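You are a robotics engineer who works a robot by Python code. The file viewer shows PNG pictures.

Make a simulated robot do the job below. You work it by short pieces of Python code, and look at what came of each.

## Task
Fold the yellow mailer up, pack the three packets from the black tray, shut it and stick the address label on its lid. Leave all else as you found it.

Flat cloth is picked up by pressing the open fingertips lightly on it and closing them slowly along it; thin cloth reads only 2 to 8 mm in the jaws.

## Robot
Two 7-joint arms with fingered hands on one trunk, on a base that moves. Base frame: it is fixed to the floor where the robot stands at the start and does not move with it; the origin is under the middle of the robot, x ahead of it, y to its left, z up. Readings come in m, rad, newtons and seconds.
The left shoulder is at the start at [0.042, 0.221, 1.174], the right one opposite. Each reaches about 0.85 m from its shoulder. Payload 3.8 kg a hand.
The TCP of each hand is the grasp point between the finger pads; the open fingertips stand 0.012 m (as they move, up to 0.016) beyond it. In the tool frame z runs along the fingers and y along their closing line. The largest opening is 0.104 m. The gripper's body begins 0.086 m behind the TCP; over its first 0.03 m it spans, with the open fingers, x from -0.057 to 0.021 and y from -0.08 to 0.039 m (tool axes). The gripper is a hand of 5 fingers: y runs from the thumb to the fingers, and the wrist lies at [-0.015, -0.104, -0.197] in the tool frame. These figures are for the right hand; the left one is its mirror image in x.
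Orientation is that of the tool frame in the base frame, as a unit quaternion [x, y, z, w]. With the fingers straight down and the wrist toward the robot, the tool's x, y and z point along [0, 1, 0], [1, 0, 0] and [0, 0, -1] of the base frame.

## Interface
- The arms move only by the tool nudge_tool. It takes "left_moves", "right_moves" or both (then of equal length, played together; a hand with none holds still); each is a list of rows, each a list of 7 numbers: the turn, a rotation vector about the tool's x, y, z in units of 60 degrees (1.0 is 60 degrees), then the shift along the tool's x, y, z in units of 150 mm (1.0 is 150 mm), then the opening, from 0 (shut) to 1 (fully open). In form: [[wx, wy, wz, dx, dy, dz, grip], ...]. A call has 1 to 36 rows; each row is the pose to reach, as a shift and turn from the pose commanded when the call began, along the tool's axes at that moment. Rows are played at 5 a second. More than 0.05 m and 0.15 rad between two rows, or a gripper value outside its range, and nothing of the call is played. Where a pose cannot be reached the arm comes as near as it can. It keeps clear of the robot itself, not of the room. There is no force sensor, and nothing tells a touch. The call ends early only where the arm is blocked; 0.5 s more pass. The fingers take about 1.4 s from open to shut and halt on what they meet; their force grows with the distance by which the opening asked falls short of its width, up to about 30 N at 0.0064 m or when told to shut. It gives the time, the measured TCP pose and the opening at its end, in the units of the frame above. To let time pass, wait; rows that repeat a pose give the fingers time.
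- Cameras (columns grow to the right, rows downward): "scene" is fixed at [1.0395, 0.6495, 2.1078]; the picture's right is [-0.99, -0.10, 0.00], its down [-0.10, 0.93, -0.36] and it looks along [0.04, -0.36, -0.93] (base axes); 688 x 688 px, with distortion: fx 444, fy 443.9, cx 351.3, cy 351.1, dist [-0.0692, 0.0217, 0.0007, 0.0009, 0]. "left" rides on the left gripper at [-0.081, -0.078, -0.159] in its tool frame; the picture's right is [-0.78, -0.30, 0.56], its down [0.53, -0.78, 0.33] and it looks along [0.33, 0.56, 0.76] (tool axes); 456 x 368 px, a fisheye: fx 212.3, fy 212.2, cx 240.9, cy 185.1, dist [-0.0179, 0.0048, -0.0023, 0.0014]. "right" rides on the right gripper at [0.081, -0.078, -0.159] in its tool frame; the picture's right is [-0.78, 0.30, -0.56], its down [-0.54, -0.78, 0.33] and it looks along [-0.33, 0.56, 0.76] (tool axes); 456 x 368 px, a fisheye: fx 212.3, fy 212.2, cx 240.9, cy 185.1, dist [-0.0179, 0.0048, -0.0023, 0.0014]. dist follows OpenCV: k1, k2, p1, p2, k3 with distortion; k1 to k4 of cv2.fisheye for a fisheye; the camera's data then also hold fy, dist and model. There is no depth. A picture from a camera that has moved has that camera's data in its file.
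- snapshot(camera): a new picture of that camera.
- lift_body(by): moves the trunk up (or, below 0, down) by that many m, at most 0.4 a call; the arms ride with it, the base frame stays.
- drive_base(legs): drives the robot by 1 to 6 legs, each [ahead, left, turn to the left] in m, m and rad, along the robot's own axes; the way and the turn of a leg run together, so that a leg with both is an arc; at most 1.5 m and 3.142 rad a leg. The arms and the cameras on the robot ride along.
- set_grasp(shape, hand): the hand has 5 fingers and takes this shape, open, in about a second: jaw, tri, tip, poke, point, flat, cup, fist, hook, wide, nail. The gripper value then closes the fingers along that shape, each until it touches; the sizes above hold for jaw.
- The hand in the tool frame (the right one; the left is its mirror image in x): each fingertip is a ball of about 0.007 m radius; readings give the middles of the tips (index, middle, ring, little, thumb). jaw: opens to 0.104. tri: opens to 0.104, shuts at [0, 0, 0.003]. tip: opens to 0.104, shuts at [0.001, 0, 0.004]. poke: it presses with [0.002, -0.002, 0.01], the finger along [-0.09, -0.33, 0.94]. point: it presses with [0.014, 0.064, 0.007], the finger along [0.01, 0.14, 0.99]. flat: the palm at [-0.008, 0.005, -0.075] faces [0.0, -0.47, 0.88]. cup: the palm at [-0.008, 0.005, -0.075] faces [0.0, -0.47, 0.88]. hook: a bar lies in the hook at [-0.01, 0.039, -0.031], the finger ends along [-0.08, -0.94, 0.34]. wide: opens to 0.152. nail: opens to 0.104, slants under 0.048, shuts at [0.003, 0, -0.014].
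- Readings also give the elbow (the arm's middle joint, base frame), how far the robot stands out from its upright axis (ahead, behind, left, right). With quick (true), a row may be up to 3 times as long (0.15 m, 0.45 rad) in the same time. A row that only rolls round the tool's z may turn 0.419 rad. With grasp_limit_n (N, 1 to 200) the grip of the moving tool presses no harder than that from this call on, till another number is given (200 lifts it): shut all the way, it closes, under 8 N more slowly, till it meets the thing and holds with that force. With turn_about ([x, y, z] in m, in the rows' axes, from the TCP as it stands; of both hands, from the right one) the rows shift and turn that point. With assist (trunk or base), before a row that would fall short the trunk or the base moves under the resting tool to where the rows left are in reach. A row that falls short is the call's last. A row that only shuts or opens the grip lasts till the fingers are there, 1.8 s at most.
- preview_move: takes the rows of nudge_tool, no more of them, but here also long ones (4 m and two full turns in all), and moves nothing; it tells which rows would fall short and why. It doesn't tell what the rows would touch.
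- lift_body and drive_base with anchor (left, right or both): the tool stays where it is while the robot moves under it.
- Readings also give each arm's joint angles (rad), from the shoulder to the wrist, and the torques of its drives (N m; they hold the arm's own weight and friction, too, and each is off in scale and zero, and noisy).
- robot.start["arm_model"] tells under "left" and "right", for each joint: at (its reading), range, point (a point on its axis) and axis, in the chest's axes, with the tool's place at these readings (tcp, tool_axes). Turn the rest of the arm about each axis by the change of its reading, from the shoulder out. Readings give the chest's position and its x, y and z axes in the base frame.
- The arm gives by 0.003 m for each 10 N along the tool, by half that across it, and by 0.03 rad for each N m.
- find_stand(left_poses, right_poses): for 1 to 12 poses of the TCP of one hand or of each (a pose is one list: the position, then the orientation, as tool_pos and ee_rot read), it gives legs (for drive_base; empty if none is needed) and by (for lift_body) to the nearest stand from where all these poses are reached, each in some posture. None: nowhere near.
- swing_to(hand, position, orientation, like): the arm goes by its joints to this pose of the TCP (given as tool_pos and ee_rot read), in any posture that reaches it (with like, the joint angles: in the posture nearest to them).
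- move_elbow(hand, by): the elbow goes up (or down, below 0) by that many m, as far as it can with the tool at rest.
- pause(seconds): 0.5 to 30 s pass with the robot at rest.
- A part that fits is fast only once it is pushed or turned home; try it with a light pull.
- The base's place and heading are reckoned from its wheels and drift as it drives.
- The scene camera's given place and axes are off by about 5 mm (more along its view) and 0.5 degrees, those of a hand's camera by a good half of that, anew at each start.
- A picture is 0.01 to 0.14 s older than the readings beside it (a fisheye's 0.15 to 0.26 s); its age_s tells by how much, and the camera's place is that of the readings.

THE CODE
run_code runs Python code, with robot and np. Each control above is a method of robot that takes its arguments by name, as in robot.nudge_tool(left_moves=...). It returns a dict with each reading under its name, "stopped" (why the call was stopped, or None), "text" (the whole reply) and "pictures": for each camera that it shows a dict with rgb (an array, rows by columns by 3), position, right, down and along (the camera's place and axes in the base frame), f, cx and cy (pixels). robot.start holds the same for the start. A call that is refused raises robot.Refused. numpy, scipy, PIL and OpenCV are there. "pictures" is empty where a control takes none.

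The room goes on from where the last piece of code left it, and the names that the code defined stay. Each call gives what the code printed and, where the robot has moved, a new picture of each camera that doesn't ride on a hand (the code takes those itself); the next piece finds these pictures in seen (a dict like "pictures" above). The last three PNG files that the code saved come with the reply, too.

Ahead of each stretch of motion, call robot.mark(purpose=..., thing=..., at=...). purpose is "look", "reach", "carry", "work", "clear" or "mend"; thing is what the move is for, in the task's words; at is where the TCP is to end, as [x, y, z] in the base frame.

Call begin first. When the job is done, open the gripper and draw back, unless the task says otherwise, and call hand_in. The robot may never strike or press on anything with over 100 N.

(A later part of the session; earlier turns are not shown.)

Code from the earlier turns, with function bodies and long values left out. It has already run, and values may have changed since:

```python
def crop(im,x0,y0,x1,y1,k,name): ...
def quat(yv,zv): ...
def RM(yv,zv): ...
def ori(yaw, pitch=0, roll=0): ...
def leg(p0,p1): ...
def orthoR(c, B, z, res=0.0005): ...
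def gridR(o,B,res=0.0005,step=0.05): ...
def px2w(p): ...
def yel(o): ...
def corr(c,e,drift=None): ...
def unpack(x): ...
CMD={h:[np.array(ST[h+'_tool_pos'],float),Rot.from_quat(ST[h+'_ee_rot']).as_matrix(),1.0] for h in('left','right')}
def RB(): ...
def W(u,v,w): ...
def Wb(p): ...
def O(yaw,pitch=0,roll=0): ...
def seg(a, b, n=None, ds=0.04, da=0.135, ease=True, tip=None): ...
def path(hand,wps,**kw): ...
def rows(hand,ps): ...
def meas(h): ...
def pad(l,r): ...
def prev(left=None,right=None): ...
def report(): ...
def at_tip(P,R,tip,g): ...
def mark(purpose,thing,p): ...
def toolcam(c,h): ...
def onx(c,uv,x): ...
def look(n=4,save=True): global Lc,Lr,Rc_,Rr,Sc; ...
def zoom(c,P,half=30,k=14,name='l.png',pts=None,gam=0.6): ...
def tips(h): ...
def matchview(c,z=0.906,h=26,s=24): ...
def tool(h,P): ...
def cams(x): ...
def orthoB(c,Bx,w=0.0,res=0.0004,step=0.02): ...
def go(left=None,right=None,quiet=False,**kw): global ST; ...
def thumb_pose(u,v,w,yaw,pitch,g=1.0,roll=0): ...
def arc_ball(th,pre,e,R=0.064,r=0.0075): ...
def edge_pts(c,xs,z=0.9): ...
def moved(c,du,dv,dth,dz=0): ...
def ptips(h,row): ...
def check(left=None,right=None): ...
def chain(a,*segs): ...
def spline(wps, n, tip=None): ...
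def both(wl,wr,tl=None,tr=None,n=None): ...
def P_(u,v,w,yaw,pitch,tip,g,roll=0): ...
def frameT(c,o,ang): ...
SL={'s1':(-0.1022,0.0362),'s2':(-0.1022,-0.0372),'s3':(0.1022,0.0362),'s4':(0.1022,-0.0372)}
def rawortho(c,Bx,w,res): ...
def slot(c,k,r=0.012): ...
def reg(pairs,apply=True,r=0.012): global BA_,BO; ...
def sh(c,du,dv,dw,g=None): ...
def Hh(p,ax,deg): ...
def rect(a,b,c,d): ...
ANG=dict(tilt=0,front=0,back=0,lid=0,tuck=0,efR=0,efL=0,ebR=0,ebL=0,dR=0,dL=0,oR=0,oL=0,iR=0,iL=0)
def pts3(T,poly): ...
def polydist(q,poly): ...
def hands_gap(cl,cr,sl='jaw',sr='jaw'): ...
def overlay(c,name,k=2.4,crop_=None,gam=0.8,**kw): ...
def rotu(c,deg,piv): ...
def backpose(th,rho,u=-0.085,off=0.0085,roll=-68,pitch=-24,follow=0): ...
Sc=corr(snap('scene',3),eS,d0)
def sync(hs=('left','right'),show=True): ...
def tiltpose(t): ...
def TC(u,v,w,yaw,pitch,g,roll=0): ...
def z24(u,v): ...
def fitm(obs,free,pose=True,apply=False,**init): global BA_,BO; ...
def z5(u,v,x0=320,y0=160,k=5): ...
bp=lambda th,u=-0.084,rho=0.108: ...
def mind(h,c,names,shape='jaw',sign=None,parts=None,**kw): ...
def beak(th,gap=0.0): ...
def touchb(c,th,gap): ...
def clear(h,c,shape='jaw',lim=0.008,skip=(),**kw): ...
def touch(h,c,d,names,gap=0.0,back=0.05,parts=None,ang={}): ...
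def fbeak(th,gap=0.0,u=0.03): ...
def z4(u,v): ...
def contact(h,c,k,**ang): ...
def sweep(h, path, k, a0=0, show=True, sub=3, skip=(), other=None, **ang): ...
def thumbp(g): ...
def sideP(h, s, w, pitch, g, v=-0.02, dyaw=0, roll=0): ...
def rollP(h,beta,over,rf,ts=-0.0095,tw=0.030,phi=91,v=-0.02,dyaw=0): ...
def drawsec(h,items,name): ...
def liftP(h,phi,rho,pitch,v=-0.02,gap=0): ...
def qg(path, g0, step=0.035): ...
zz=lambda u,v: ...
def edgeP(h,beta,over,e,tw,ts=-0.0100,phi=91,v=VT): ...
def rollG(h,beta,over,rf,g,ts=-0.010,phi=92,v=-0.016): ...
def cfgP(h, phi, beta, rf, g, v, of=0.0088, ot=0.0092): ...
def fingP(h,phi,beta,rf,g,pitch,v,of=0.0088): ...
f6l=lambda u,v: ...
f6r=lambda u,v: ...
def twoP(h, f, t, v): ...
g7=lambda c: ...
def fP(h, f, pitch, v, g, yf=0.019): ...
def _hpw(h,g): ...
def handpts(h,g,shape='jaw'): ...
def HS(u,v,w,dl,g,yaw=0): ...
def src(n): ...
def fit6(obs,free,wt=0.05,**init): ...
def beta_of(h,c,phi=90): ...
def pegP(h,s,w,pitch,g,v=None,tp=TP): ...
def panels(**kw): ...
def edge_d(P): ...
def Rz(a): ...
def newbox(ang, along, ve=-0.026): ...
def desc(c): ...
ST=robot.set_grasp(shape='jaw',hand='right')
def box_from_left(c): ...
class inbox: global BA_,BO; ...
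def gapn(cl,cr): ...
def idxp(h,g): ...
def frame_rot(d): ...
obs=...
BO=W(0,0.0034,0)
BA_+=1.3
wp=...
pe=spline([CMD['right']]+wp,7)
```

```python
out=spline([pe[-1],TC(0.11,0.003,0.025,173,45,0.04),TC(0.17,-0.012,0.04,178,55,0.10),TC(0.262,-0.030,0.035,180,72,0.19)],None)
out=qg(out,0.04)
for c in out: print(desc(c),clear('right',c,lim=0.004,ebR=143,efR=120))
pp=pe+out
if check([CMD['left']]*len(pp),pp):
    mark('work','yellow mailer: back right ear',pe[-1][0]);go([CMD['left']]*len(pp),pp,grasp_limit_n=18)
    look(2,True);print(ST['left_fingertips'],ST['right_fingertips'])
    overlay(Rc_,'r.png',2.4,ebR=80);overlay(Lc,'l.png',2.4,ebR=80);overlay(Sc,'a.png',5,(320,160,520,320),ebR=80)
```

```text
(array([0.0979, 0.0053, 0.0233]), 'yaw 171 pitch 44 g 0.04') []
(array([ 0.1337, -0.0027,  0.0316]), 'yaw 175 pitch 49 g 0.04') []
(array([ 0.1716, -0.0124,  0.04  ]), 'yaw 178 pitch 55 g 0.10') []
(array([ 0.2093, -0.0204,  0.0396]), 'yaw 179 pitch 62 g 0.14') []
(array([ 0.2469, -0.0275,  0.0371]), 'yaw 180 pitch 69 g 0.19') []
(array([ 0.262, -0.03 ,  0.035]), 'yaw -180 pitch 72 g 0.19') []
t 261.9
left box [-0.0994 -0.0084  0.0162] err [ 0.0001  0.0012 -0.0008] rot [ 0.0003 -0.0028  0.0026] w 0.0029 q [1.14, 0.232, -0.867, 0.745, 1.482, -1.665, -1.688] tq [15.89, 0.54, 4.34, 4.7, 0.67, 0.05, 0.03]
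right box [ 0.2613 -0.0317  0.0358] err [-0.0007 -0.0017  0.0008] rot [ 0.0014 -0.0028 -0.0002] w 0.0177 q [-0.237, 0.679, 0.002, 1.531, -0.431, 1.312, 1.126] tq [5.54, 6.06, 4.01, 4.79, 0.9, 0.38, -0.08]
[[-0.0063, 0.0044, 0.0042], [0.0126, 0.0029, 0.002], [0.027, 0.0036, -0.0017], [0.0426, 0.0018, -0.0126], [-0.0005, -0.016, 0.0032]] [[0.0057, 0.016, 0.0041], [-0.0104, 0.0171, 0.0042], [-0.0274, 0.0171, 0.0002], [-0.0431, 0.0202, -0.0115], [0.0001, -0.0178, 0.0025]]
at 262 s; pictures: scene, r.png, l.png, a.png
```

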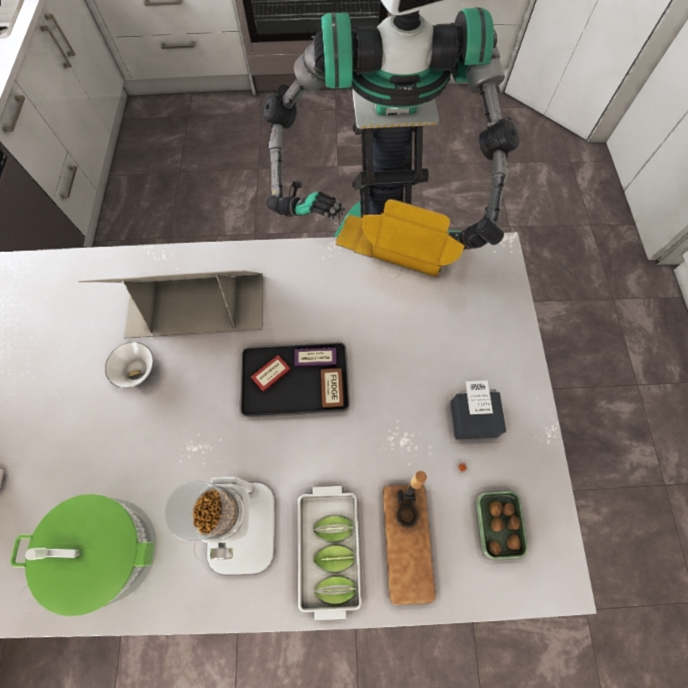

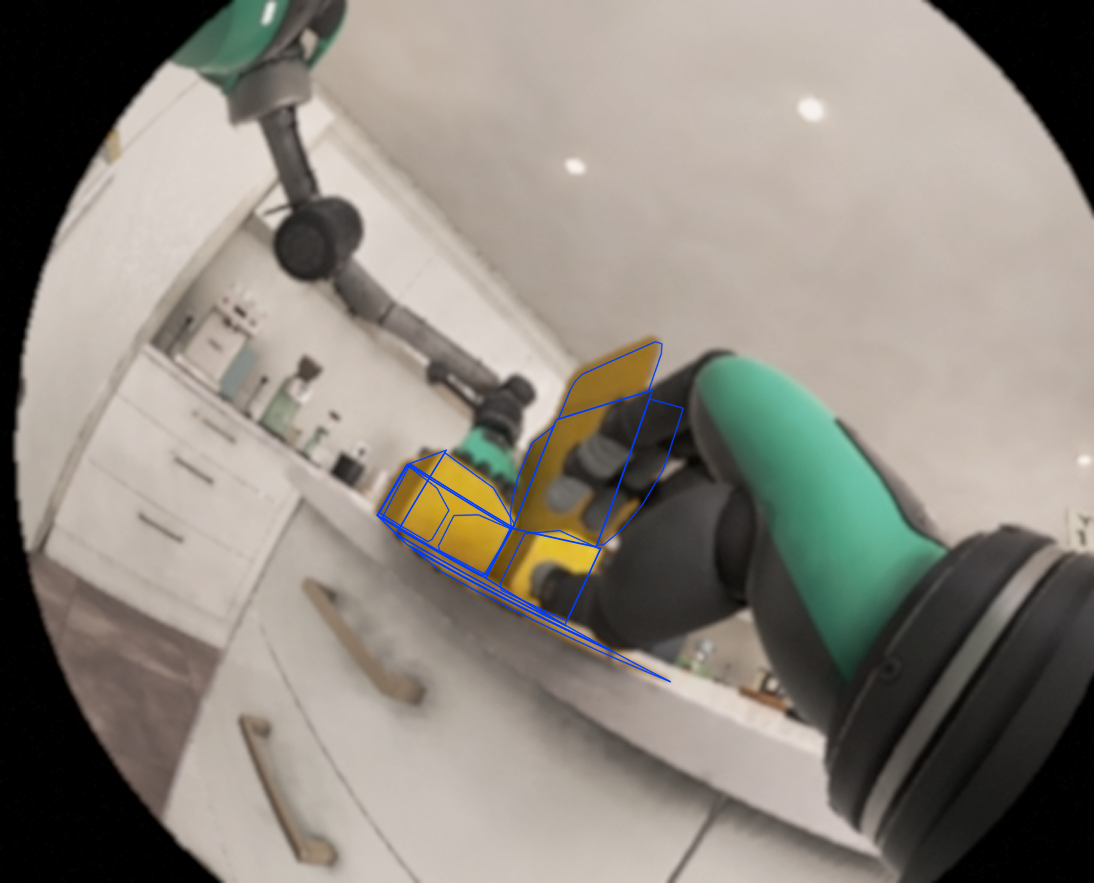

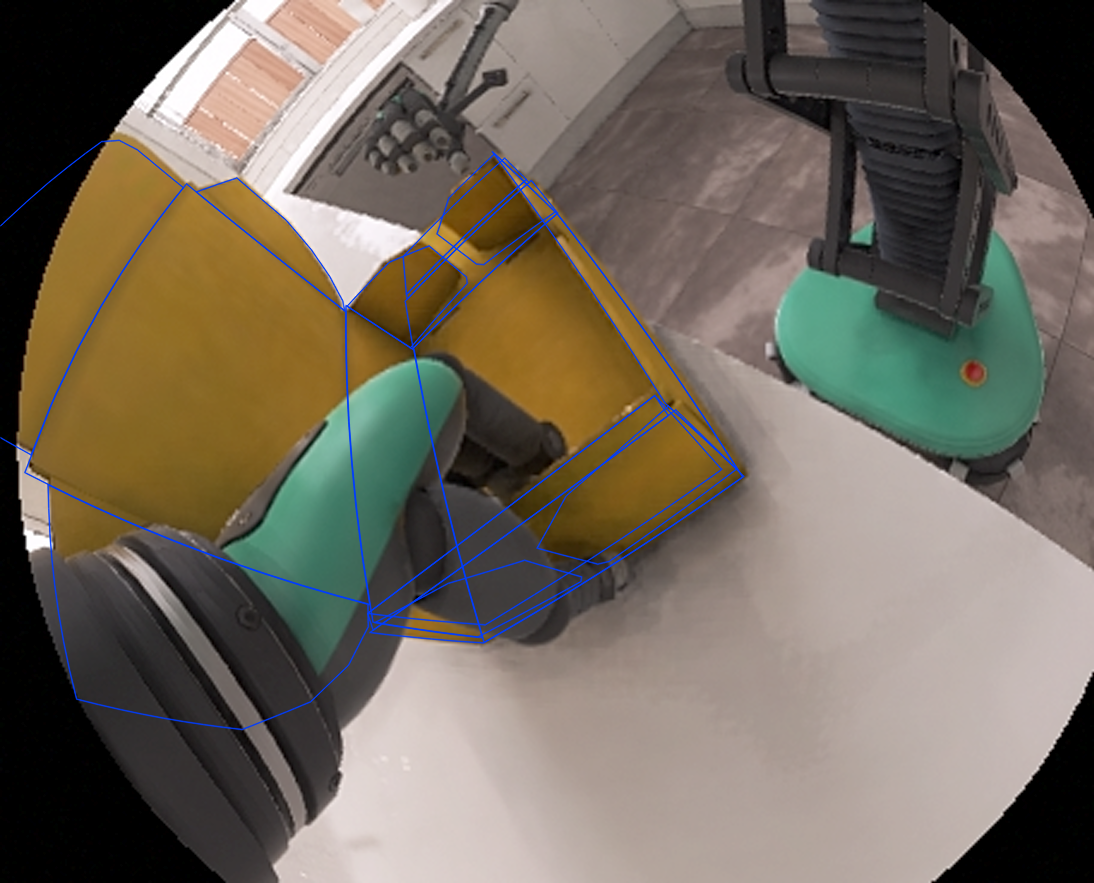

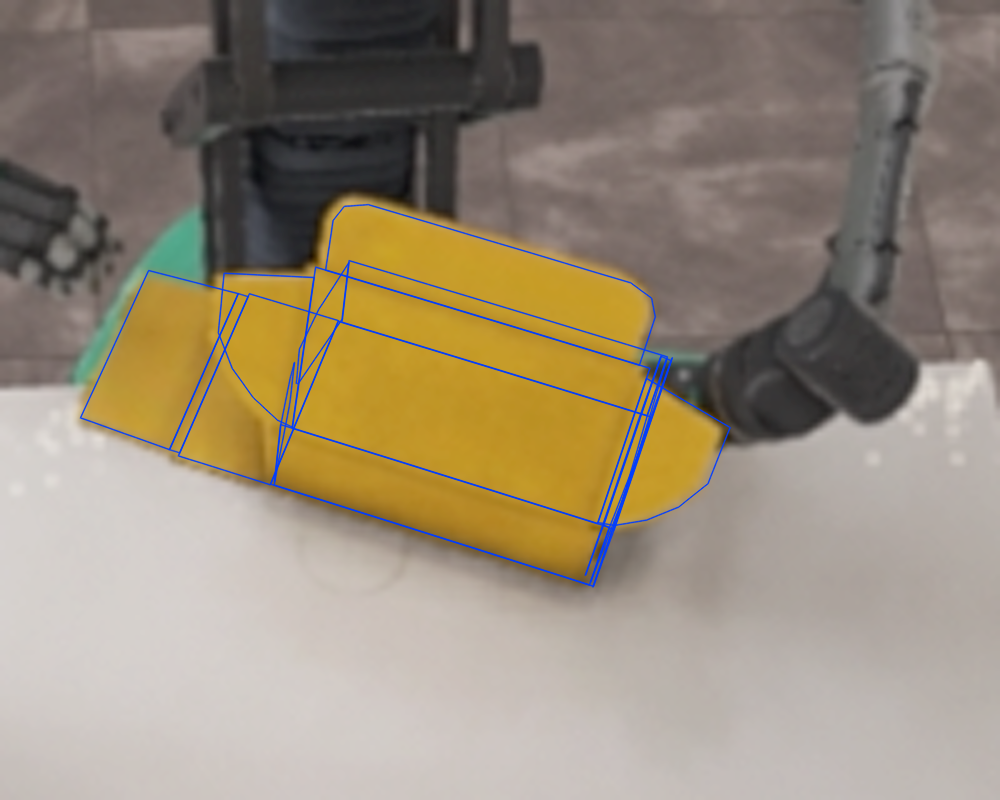

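```python
look(6,False)
zl=zoom(Lc,(190,105),50,10,'l.png',gam=0.55);zr=zoom(Rc_,(205,220),55,9,'r.png',gam=0.7)
overlay(Lc,'a.png',10,(140,55,240,155),gam=0.55,efR=65,ebR=77)
```

```text
l.png origin 140 55 k 10
r.png origin 150 165 k 9
at 262 s; pictures: l.png, r.png, a.png
```

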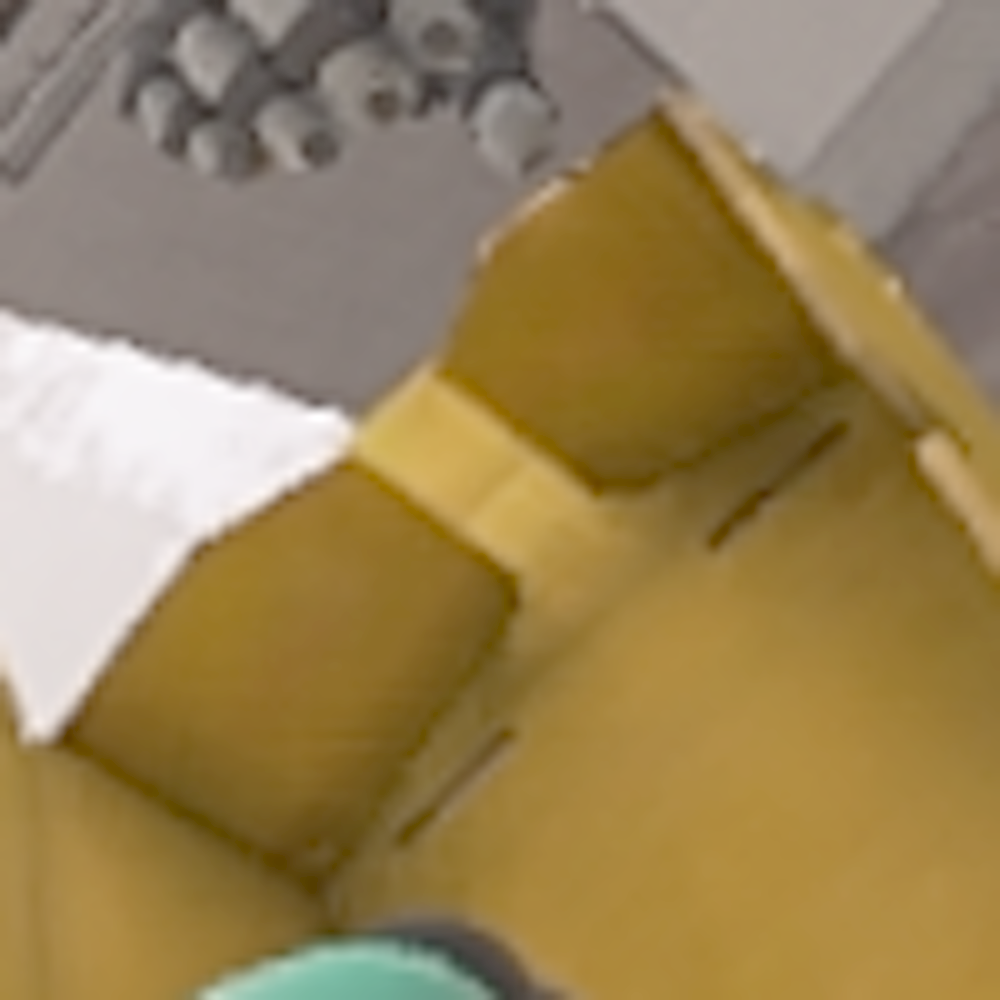

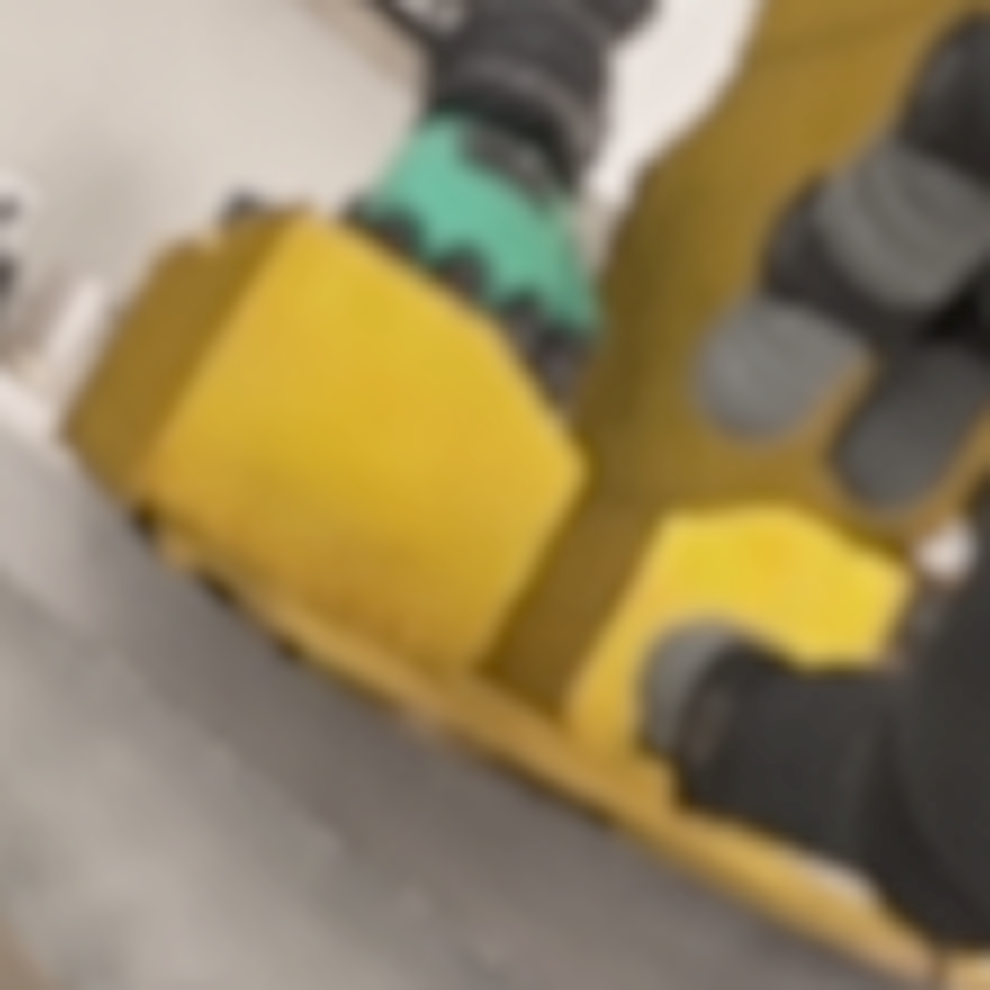

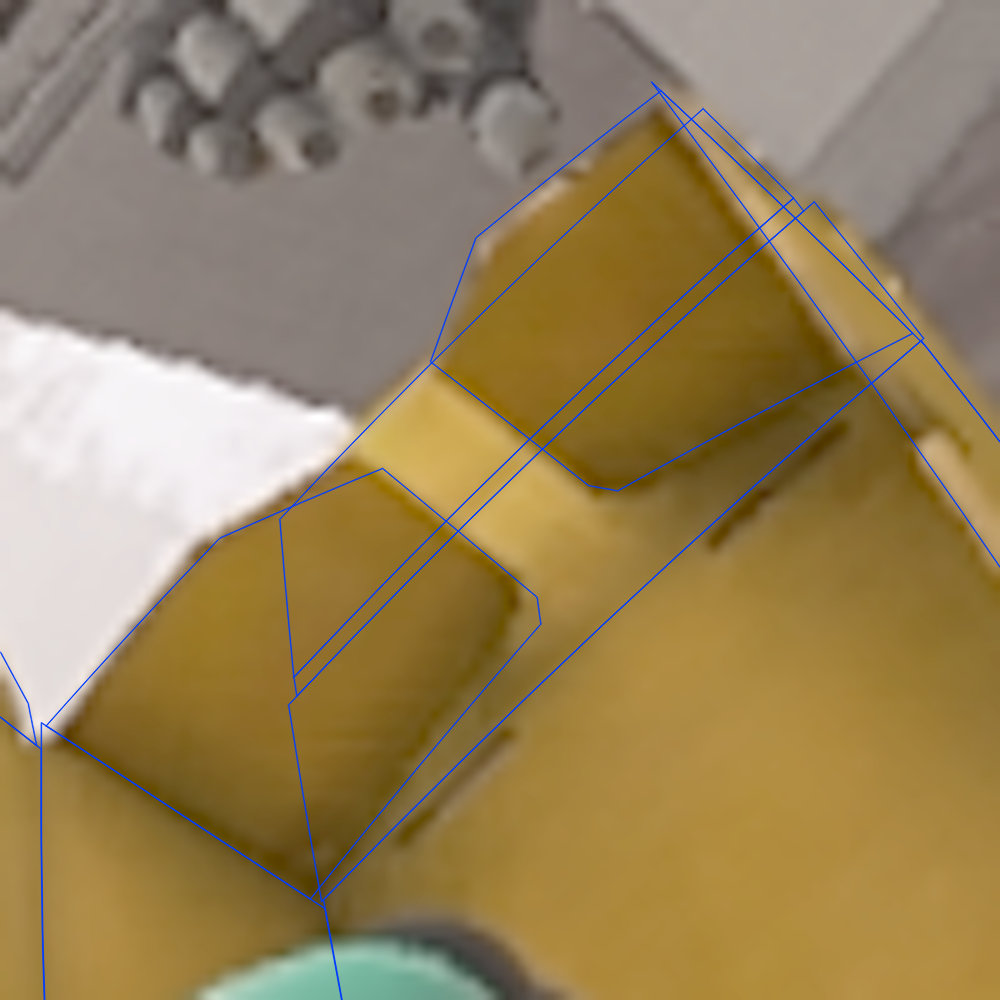

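```python
ANG.update(efR=66,ebR=70)
def earang(c,k):
    # least fold of ear k that is clear of the hand, coming from fully folded
    a=179
    while a>60 and contact('right',c,k,**{k:a})[0]>-0.0005: a-=1
    return a
for yaw in (120,135,150):
    for pit in (25,32,40):
        for u_,v_ in ((0.060,0.026),(0.060,0.033),(0.05,0.030)):
            c=TC(u_,v_,0.021,yaw,pit,0.04);a=earang(c,'ebR')
            print(yaw,pit,u_,v_,a,clear('right',c,lim=0.004,skip=('ebR','base','table'),efR=82))
```

```text
120 25 0.06 0.026 169 ['ring-lid(in) 4']
120 25 0.06 0.033 179 ['little-back(in) 1', 'middle-back(in) 0', 'ring-back(in) -2', 'little-lid(in) 0', 'middle-lid(in) -0', 'ring-lid(in) -3', 'little-dR(in) 0']
120 25 0.05 0.03 177 ['middle-back(in) 3', 'ring-back(in) 0', 'little-lid(in) 3', 'middle-lid(in) 3', 'ring-lid(in) -0']
120 32 0.06 0.026 163 []
120 32 0.06 0.033 174 ['ring-back(in) 2', 'ring-lid(in) 1']
120 32 0.05 0.03 171 []
120 40 0.06 0.026 159 ['thumb-efR(in) 2']
120 40 0.06 0.033 168 ['cuff-front(out) 3', 'thumb-efR(in) 4']
120 40 0.05 0.03 167 ['cuff-front(out) -4', 'cuff-efR(out) -2']
135 25 0.06 0.026 179 ['little-back(in) -1', 'ring-back(in) 0', 'little-lid(in) -3', 'palm-lid(in) 2', 'ring-lid(in) -0', 'little-dR(in) -2', 'palm-dR(in) 1']
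135 25 0.06 0.033 179 ['little-back(in) -8', 'middle-back(in) 1', 'ring-back(in) -6', 'little-lid(in) -9', 'middle-lid(in) 0', 'palm-lid(in) -4', 'ring-lid(in) -7', 'little-dR(in) -8', 'palm-dR(in) -5', 'ring-dR(in) 4']
135 25 0.05 0.03 179 ['little-back(in) -5', 'middle-back(in) 4', 'ring-back(in) -3', 'little-lid(in) -6', 'middle-lid(in) 3', 'palm-lid(in) -3', 'ring-lid(in) -4', 'little-dR(in) -3', 'palm-dR(in) -2']
135 32 0.06 0.026 171 ['little-back(in) 2', 'little-lid(in) 2', 'ring-lid(in) 4', 'little-dR(in) 2']
135 32 0.06 0.033 179 ['little-back(in) -5', 'ring-back(in) -3', 'little-lid(in) -5', 'middle-lid(in) 4', 'ring-lid(in) -3', 'little-dR(in) -5', 'palm-dR(in) 3']
135 32 0.05 0.03 179 ['little-back(in) -2', 'ring-back(in) 0', 'little-lid(in) -2', 'ring-lid(in) -0', 'little-dR(in) 1']
135 40 0.06 0.026 166 ['thumb-efR(in) -6']
135 40 0.06 0.033 179 ['little-back(in) -2', 'ring-back(in) -0', 'little-lid(in) -0', 'ring-lid(in) 1', 'thumb-efR(in) -3', 'little-dR(in) 0']
135 40 0.05 0.03 175 ['little-back(in) 1', 'ring-back(in) 3', 'little-lid(in) 3', 'thumb-efR(in) 0']
150 25 0.06 0.026 179 ['little-back(in) -8', 'ring-back(in) -2', 'little-lid(in) -10', 'palm-lid(in) -9', 'ring-lid(in) -2', 'little-dR(in) -10', 'palm-dR(in) -9']
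150 25 0.06 0.033 179 ['little-back(out) -4', 'middle-back(in) 3', 'ring-back(in) -8', 'little-lid(out) -5', 'middle-lid(in) 2', 'palm-lid(out) -15', 'ring-lid(in) -9', 'little-dR(out) -5', 'palm-dR(out) -15']
150 25 0.05 0.03 179 ['little-back(out) -7', 'ring-back(in) -5', 'little-lid(out) -8', 'palm-lid(in) -13', 'ring-lid(in) -6', 'little-dR(out) -1', 'palm-dR(in) -9']
150 32 0.06 0.026 179 ['little-back(in) -6', 'ring-back(in) 1', 'little-lid(in) -7', 'palm-lid(in) -0', 'ring-lid(in) 0', 'little-dR(in) -6', 'palm-dR(in) -3']
150 32 0.06 0.033 179 ['little-back(out) -6', 'ring-back(in) -6', 'little-lid(out) -8', 'palm-lid(in) -5', 'ring-lid(in) -7', 'little-dR(out) -11', 'palm-dR(in) -10', 'ring-dR(in) 0']
150 32 0.05 0.03 179 ['little-back(out) -9', 'ring-back(in) -3', 'little-lid(in) -10', 'palm-lid(in) -7', 'ring-lid(in) -4', 'little-dR(in) -9', 'palm-dR(in) -7']
150 40 0.06 0.026 179 ['little-back(in) -3', 'ring-back(in) 4', 'little-lid(in) -3', 'ring-lid(in) 4', 'thumb-efR(in) -3', 'little-dR(in) -3', 'palm-dR(in) 3']
150 40 0.06 0.033 179 ['little-back(out) -9', 'ring-back(in) -3', 'little-lid(in) -10', 'ring-lid(in) -3', 'thumb-efR(in) 0', 'little-dR(in) -9', 'palm-dR(in) -4', 'ring-dR(in) 3']
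150 40 0.05 0.03 179 ['little-back(in) -7', 'ring-back(in) -0', 'little-lid(in) -7', 'palm-lid(in) 2', 'ring-lid(in) -0', 'thumb-efR(in) 2', 'little-dR(in) -4', 'palm-dR(in) -1']
at 262 s; pictures: none, as the robot has not moved
```

```python
G=0.19
wp=[TC(0.195,-0.012,0.036,178,52,G),TC(0.145,-0.005,0.028,176,39,G),TC(0.102,-0.005,0.026,168,35,G),TC(0.074,0.004,0.026,145,33,G),TC(0.064,0.019,0.026,122,32,G)]
pe=spline([CMD['right']]+wp,None)
print('back');sweep('right',[CMD['right']]+pe,'ebR',70,other=CMD['left'],skip=('efR',))
print('front');a=66
for c in pe:
    for cc in [c]:
        while a<179 and contact('right',cc,'efR',efR=a)[0]<-0.0005: a+=1
    print(a,contact('right',c,'efR',efR=a)[:3],'| at 82: %.0f'%(1000*contact('right',c,'efR',efR=82)[0]))
wo=[TC(0.066,0.012,0.052,124,33,G),TC(0.080,-0.004,0.092,132,38,G),TC(0.165,-0.028,0.092,162,56,G),TC(0.262,-0.032,0.04,178,74,G)]
po=spline([pe[-1]]+wo,None)
for c in po: print(desc(c),clear('right',c,lim=0.008,efR=82,ebR=160),clear('right',c,lim=0.004,efR=82,ebR=88))
print(len(pe+po),check(None,pe+po))
```

```text
back
0 [ 0.262 -0.03   0.035] ebR 70 middle 120 at [ 0.253  -0.019   0.0498] [] middle-middle 302
1 [ 0.2493 -0.0257  0.0355] ebR 70 middle 106 at [ 0.2394 -0.0146  0.0496] [] middle-middle 288
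2 [ 0.2251 -0.0187  0.0359] ebR 70 middle 79 at [ 0.2135 -0.0075  0.0486] [] middle-middle 263
3 [ 0.1995 -0.0129  0.036 ] ebR 70 middle 52 at [ 0.1865 -0.0015  0.0471] [] middle-middle 236
4 [ 0.1728 -0.008   0.0329] ebR 70 middle 23 at [0.1588 0.0037 0.0422] [] middle-middle 207
5 [ 0.1433 -0.0049  0.0279] ebR 77 middle -0 at [0.1277 0.0073 0.0466] [] middle-middle 176
6 [ 0.1053 -0.0053  0.0261] ebR 114 middle -0 at [0.0894 0.009  0.0494] ['thumb-oR(in) 4'] middle-middle 139
7 [ 0.0908 -0.0028  0.026 ] ebR 129 ring 0 at [0.0864 0.0282 0.0514] ['thumb-base(in) 5'] middle-index 125
8 [ 0.0814 -0.0003  0.026 ] ebR 137 ring -0 at [0.0808 0.031  0.0513] ['thumb-base(in) 5'] middle-index 116
9 [0.0753 0.0028 0.026 ] ebR 143 ring 0 at [0.0785 0.0342 0.0511] ['thumb-base(in) 5'] middle-index 110
10 [0.071  0.0072 0.026 ] ebR 147 ring -0 at [0.0781 0.0379 0.051 ] ['thumb-base(in) 5'] middle-index 107
11 [0.0674 0.0118 0.026 ] ebR 153 middle 0 at [0.0624 0.0337 0.0484] [] middle-index 105
12 [0.0647 0.0169 0.026 ] ebR 158 middle -0 at [0.0625 0.0393 0.0482] [] middle-index 105
13 [0.064 0.019 0.026] ebR 161 middle 0 at [0.0629 0.0416 0.0482] [] middle-index 105
front
66 (np.float64(0.0998974160786828), np.str_('middle'), array([ 0.2394, -0.0146,  0.0496])) | at 82: 117
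66 (np.float64(0.07399768971199663), np.str_('middle'), array([ 0.2135, -0.0075,  0.0486])) | at 82: 91
66 (np.float64(0.04765648823749854), np.str_('middle'), array([ 0.1865, -0.0015,  0.0471])) | at 82: 64
66 (np.float64(0.01916926663270588), np.str_('index'), array([ 0.1587, -0.0133,  0.0429])) | at 82: 37
77 (np.float64(0.00027939918572965556), np.str_('index'), array([ 0.1279, -0.0098,  0.0361])) | at 82: 6
87 (np.float64(0.0004741218480312125), np.str_('thumb'), array([ 0.1175, -0.0077,  0.0135])) | at 82: -5
100 (np.float64(-0.0002113117787871738), np.str_('thumb'), array([ 0.1028, -0.0067,  0.0137])) | at 82: -9
109 (np.float64(0.00029621038438542647), np.str_('thumb'), array([ 0.0929, -0.0058,  0.0138])) | at 82: -10
113 (np.float64(-5.510332257994239e-05), np.str_('thumb'), array([ 0.0861, -0.0042,  0.014 ])) | at 82: -12
115 (np.float64(0.00028796593135611), np.str_('thumb'), array([ 0.0862, -0.0057,  0.0217])) | at 82: -9
117 (np.float64(-0.00023034051898272528), np.str_('thumb'), array([ 0.0966, -0.0231,  0.0561])) | at 82: -2
125 (np.float64(3.880860938119989e-05), np.str_('thumb'), array([ 0.0922, -0.0273,  0.0654])) | at 82: 5
127 (np.float64(1.8648502805925274e-05), np.str_('thumb'), array([ 0.0892, -0.0264,  0.0655])) | at 82: 8
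(array([0.0657, 0.0131, 0.0487]), 'yaw 124 pitch 33 g 0.19') ['ring-ebR(out) 6'] []
(array([0.075 , 0.0002, 0.0864]), 'yaw 130 pitch 37 g 0.19') [] []
(array([ 0.0881, -0.0092,  0.092 ]), 'yaw 136 pitch 40 g 0.19') [] []
(array([ 0.1033, -0.0158,  0.092 ]), 'yaw 142 pitch 44 g 0.19') [] []
(array([ 0.1209, -0.0205,  0.092 ]), 'yaw 149 pitch 48 g 0.19') [] []
(array([ 0.1407, -0.0242,  0.092 ]), 'yaw 155 pitch 52 g 0.19') [] []
(array([ 0.1621, -0.0276,  0.092 ]), 'yaw 161 pitch 56 g 0.19') [] []
(array([ 0.1867, -0.0304,  0.0867]), 'yaw 166 pitch 61 g 0.19') [] []
(array([ 0.2158, -0.0318,  0.0707]), 'yaw 171 pitch 66 g 0.19') [] []
(array([ 0.2484, -0.0321,  0.049 ]), 'yaw 176 pitch 72 g 0.19') [] []
(array([ 0.262, -0.032,  0.04 ]), 'yaw 178 pitch 74 g 0.19') [] []
24 True
at 262 s; pictures: scene
```

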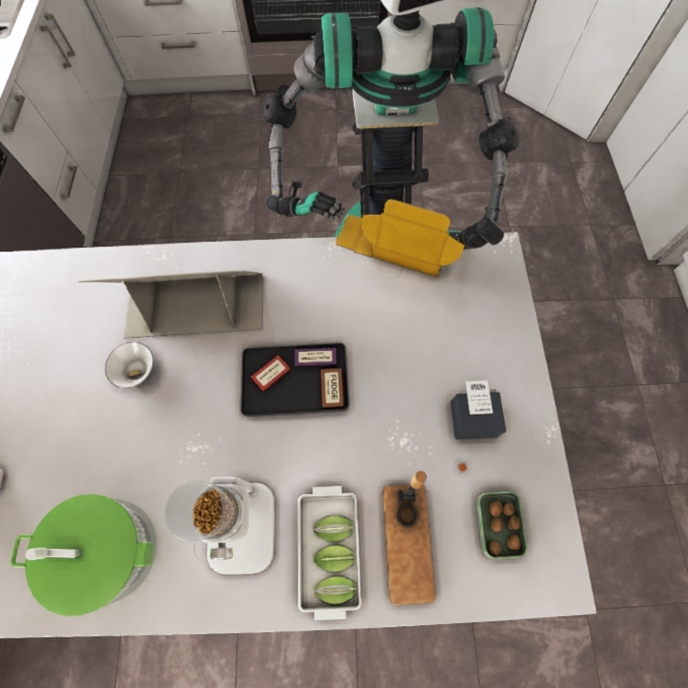

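```python
wp=[TC(0.195,-0.016,0.036,178,52,G),TC(0.145,-0.012,0.028,176,38,G),TC(0.100,-0.012,0.026,168,33,G),TC(0.072,0.002,0.026,145,30,G),TC(0.064,0.018,0.026,122,31,G)]
pe=spline([CMD['right']]+wp,13)
print(sweep('right',[CMD['right']]+pe,'ebR',70,show=False),sweep('right',[CMD['right']]+pe,'efR',66,show=False),[clear('right',c,lim=0.004,skip=('efR','ebR')) for c in pe])
po=spline([pe[-1]]+wo,None)
pp=pe+[pe[-1]]+po
if check(None,pp):
    mark('mend','yellow mailer: right ears',pe[-1][0]);go(None,pp)
    look(4,True)
    overlay(Rc_,'r.png',2.4,ebR=85,efR=82);overlay(Lc,'l.png',2.4,ebR=85,efR=82);overlay(Lc,'a.png',10,(140,55,240,155),gam=0.55,efR=82,ebR=85)
```

```text
[70, 70, 70, 70, 70, 74, 110, 126, 136, 143, 148, 153, 158, 160] [66, 66, 66, 66, 66, 73, 115, 126, 126, 126, 126, 126, 126, 127] [[], [], [], [], [], [], [], [], [], [], [], [], []]
t 269.7
left box [-0.0992 -0.0084  0.016 ] err [ 0.0003  0.0012 -0.001 ] rot [ 0.0003 -0.0028  0.0026] w 0.0029 q [1.14, 0.234, -0.866, 0.747, 1.482, -1.665, -1.686] tq [16.06, -0.29, 4.37, 4.41, 0.56, -0.04, -0.07]
right box [ 0.2613 -0.0304  0.0402] err [-0.0007  0.0016  0.0002] rot [ 0.0015 -0.0018 -0.0013] w 0.019 q [-0.26, 0.644, 0.028, 1.548, -0.419, 1.304, 1.11] tq [5.38, 6.7, 4.08, 5.72, 0.96, 0.37, -0.01]
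at 270 s; pictures: scene, r.png, l.png, a.png
```

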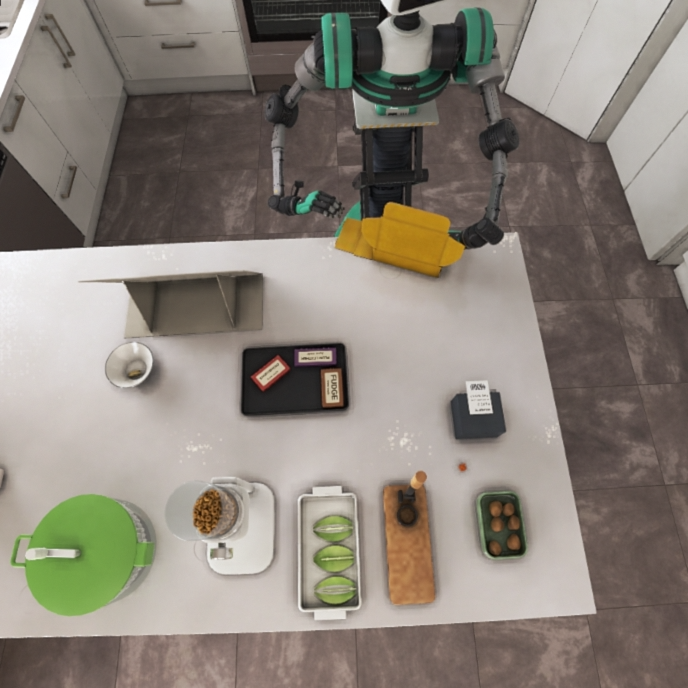

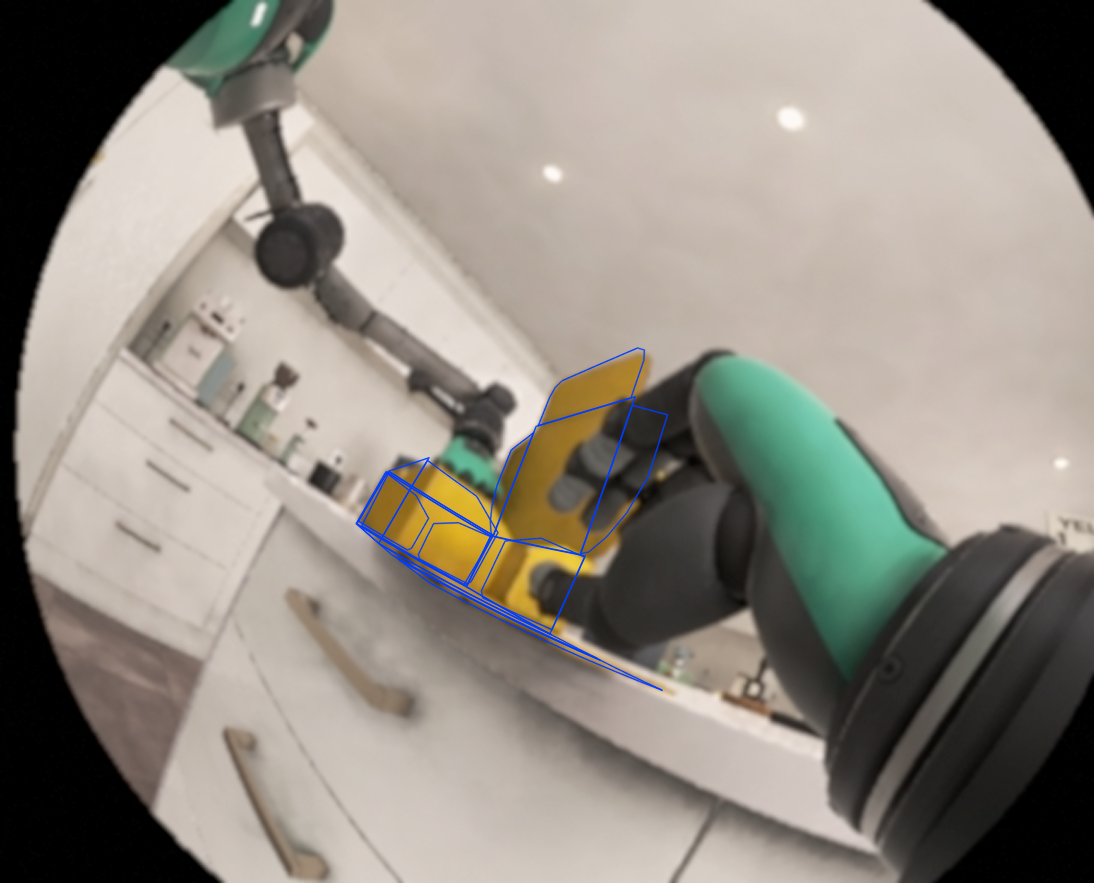

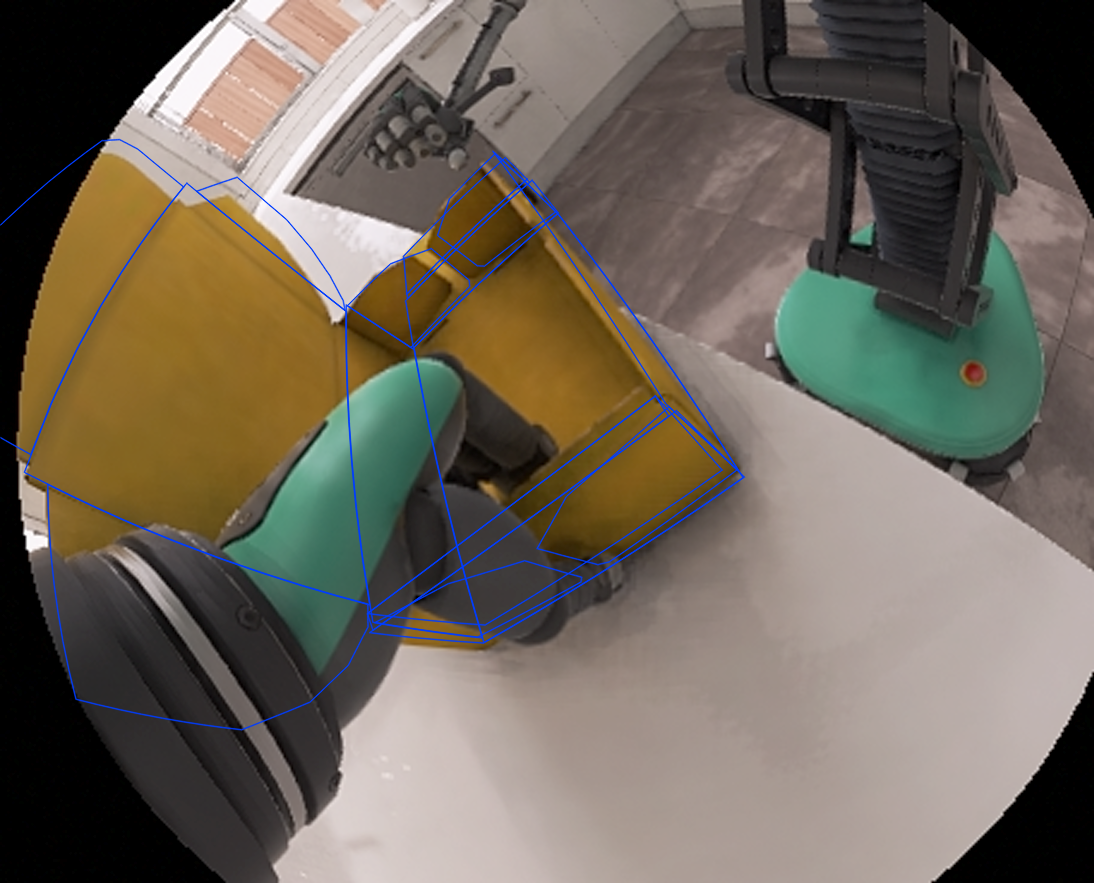

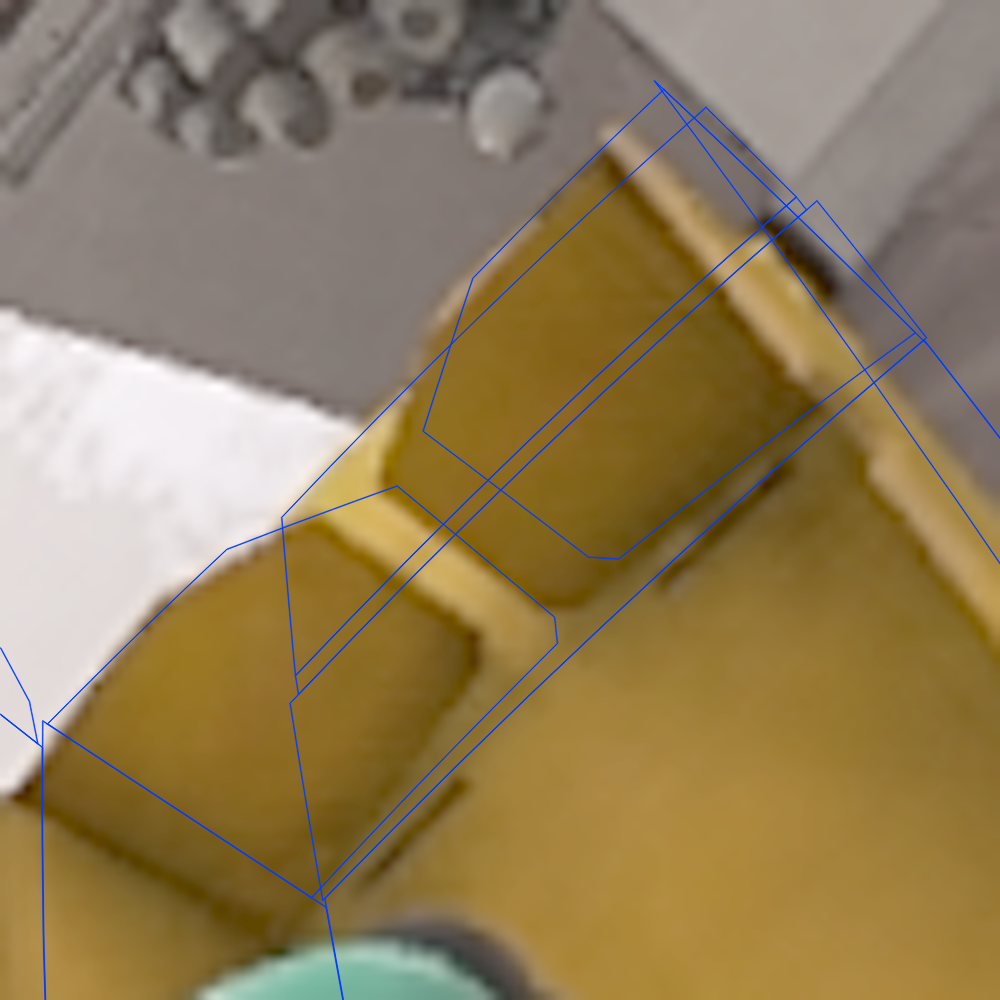

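```python
za=lambda u,v: np.array([140+(u+.5)/10-.5,55+(v+.5)/10-.5])
obs=[(Lc,'base',SL['s3'],za(418,830)),(Lc,'base',SL['s4'],za(728,527)),(Lc,'front',(.1055,-.133),za(605,135)),(Lc,'base',(-.109,-.0695),z24(738,473)),(Lc,'base',(-.109,.0685),z24(490,650)),
(Lc,'ebR',(.1055,.13),za(12,797)),(Lc,'ebR',(.169,.1135),za(310,520)),(Lc,'ebR',(.169,.0765),za(480,635)),(Lc,'efR',(.169,-.1145),za(380,480)),(Lc,'efR',(.166,-.0735),za(580,606)),(Lc,'lid',(.098,.265),z24(178,205)),(Sc,'iR',(.241,.063),[335.0,248.5])]
x=fit6(obs[:-1],['front','back','lid','efR','ebR'],wt=0.05,ebR=78,efR=82)
zr=zoom(Rc_,(205,225),55,9,'r.png',gam=0.7);crop(g7(Sc),320,160,520,320,5,'a.png')
```

```text
du,dv,dw mm [ 1.9  6.  -3.4] rot u,v,w [-0.2 -0.7  2.5] {'front': 90.5, 'back': 89.3, 'lid': 9.0, 'efR': 82.2, 'ebR': 76.0} res [1.1 0.6 0.6 0.4 1.  0.6 0.5 0.3 0.3 0.5 0. ]
r.png origin 150 170 k 9
at 270 s; pictures: r.png, a.png
```

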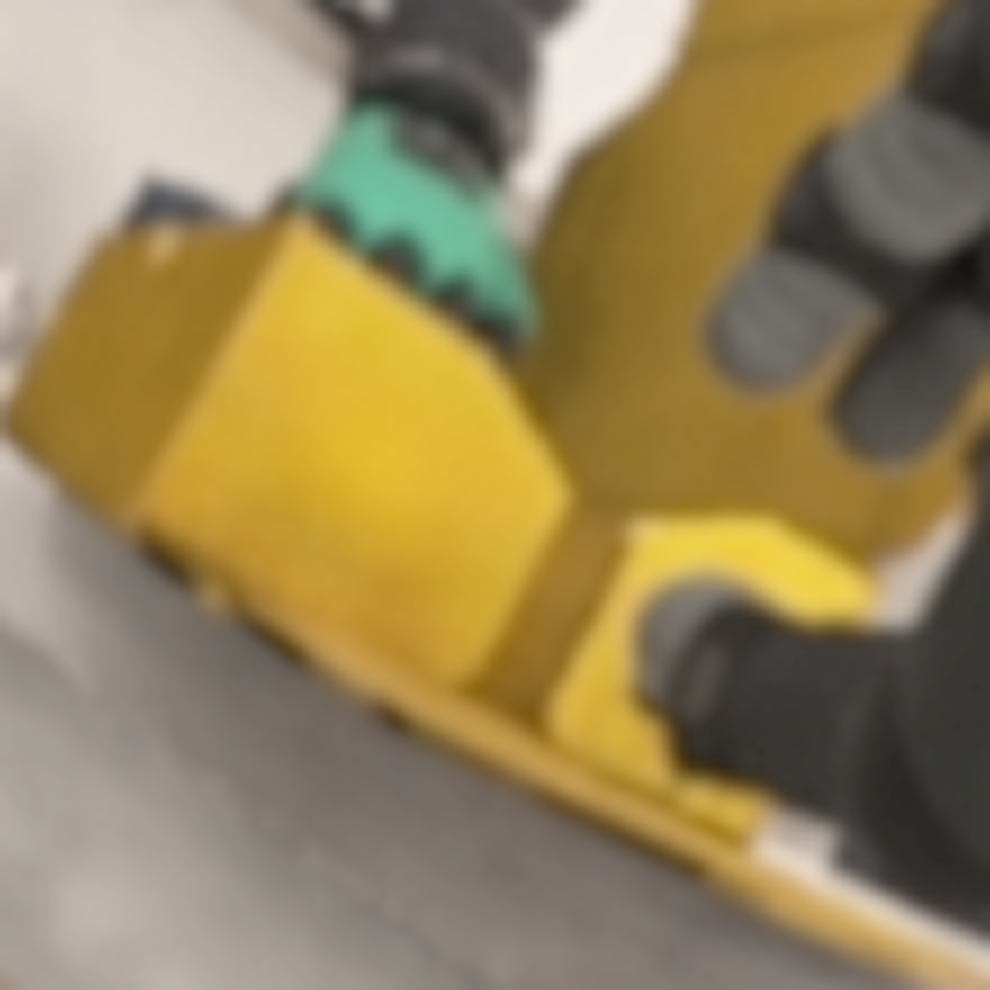

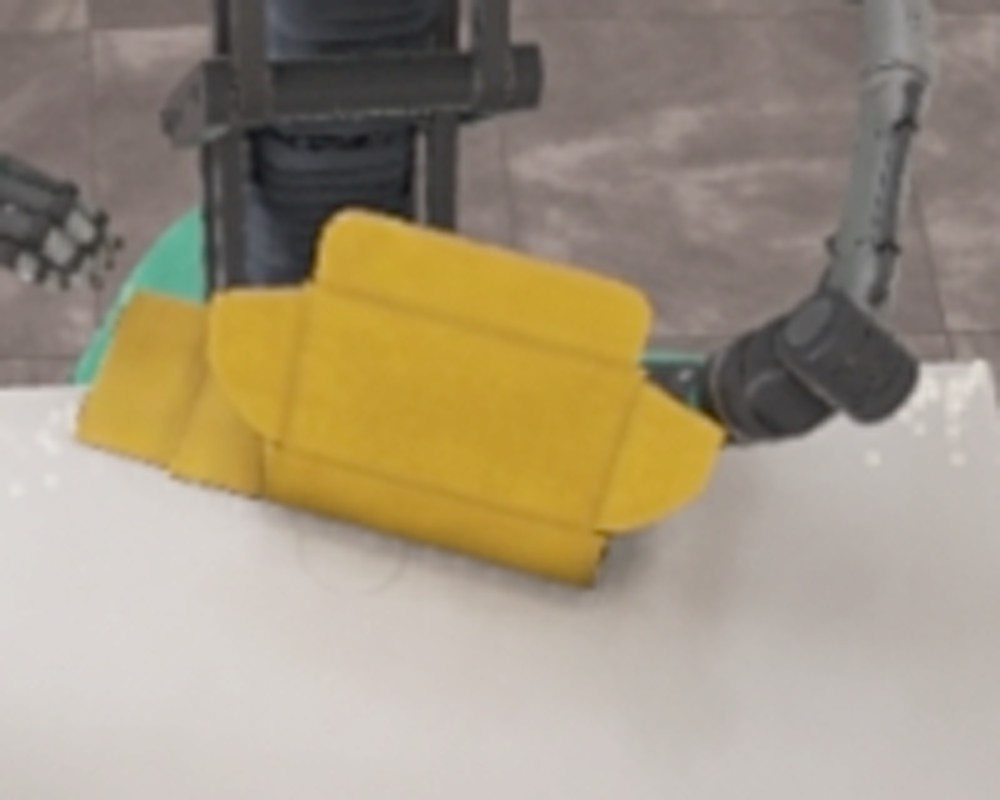

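```python
from scipy.optimize import minimize
BO=W(0.001,0.006,0);BA_+=2.5;ANG.update(front=90.5,back=89.5,lid=8.5,efR=82,ebR=76)
def chain2(th):
    a=np.radians(np.cumsum(th));P=[np.array([0,0.001])]
    for L,x in zip((0.063,0.0065,0.064),a): P.append(P[-1]+L*np.array([-np.cos(x),np.sin(x)]))
    return np.array(P)
def hand2(h,c):
    nm,P,r=handpts(h,c[2]);Q=Wb(c[0]+P@c[1].T);sg=1 if h=='right' else -1;m=np.abs(Q[:,1])<0.068
    return np.c_[0.108-sg*Q[m,0],Q[m,2]],r[m],nm[m]
def segd(X,a,b):
    t=np.clip((X-a)@(b-a)/((b-a)@(b-a)),0,1);return np.linalg.norm(X-(a+t[:,None]*(b-a)),axis=1)
def roll_sim(h,path,th0=(0,0,0),sub=6,cs=(1,1,1),lim1=90.5):
    th=np.array(th0,float);out=[];prev=path[0];mx=th.copy()
    for c in path:
        for cc in seg(prev,c,sub,ease=False):
            X,r,nm=hand2(h,cc)
            def E(t):
                P=chain2(t);d=np.min([segd(X,P[i],P[i+1]) for i in range(3)],0)-r-0.0011
                e=np.where(t>=mx,0.5*0.45*t**2+0.5*0.55*mx**2*(0.55-1+0.0)*0+ (0.5*(0.45*mx)**2-0.5*0.45*mx**2),0.5*(t-0.55*mx)**2)
                return (np.array(cs)*e).sum()+3e9*(np.minimum(d,0)**2).sum()+50*max(t[0]-lim1,0)**2+12*(P[1:,1].sum())*1000*0.25
            th=minimize(E,th,method='Nelder-Mead',options=dict(xatol=0.2,fatol=0.5,initial_simplex=th+np.vstack([np.zeros(3),np.eye(3)*1.5]))).x;mx=np.maximum(mx,th)
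        P=chain2(th);d=np.min([segd(X,P[i],P[i+1]) for i in range(3)],0)-r-0.0011
        out.append((th.copy(),sorted(set(nm[d<0.001]))));prev=c
    return out
FT=np.array([0,0.017,0.003])
def fR(s,w,pitch,v,g=0.19): return at_tip(W(0.108-s,v,w),O(180,pitch),FT,g)
RW=[fR(-0.150,-0.012,82,-0.046),fR(-0.120,-0.020,84,-0.047),fR(-0.112,0.005,84,-0.047),fR(-0.098,0.035,84,-0.045),fR(-0.076,0.058,84,-0.042),fR(-0.048,0.074,83,-0.038),fR(-0.022,0.084,80,-0.034),fR(-0.002,0.086,68,-0.031),fR(0.012,0.082,54,-0.030),fR(0.019,0.074,38,-0.030),fR(0.0235,0.060,22,-0.030),fR(0.0255,0.045,9,-0.030),fR(0.026,0.031,0,-0.030)]
sim=roll_sim('right',RW[1:])
its=[]
for c,(th,who) in zip(RW[1:],sim):
    tp=Wb(c[0]+c[1]@thumbp(0.19));A=dict(oR=round(th[0]),iR=round(th[1]+th[2]))
    print(np.round(th),who,'thumb s,w',round(0.108-tp[0],4),round(tp[2],4),clear('right',c,lim=0.008,skip=('oR','sR','iR'),efR=88,ebR=88));its.append((c,A))
drawsec('right',its,'a.png')
```

```text
[-3.  5.  5.] [np.str_('middle')] thumb s,w -0.1236 -0.0542 []
[ 3. 11. 10.] [np.str_('middle')] thumb s,w -0.1156 -0.0292 []
[13. 19. 14.] [np.str_('middle')] thumb s,w -0.1016 0.0008 []
[31. 21. 15.] [np.str_('index'), np.str_('middle')] thumb s,w -0.0796 0.0238 []
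[54. 22. 15.] [np.str_('index'), np.str_('middle')] thumb s,w -0.0522 0.0399 []
[71. 27. 20.] [np.str_('index'), np.str_('middle')] thumb s,w -0.028 0.0501 []
[83. 29. 22.] [np.str_('index'), np.str_('middle'), np.str_('thumb')] thumb s,w -0.0149 0.0541 ['thumb-efR(out) 8']
[90. 40. 29.] [np.str_('index'), np.str_('middle'), np.str_('thumb')] thumb s,w -0.0082 0.0542 ['thumb-efR(out) 1']
[91. 60. 42.] [np.str_('index'), np.str_('middle'), np.str_('thumb')] thumb s,w -0.0081 0.0528 ['thumb-efR(out) 1']
[90. 76. 63.] [np.str_('index'), np.str_('middle'), np.str_('thumb')] thumb s,w -0.0084 0.0471 ['thumb-efR(out) 1']
[90. 81. 75.] [np.str_('index'), np.str_('middle'), np.str_('thumb')] thumb s,w -0.0085 0.0396 ['thumb-efR(out) 1']
[90. 84. 80.] [np.str_('index'), np.str_('middle'), np.str_('thumb')] thumb s,w -0.0084 0.031 ['thumb-efR(out) 1']
at 270 s; pictures: a.png
```

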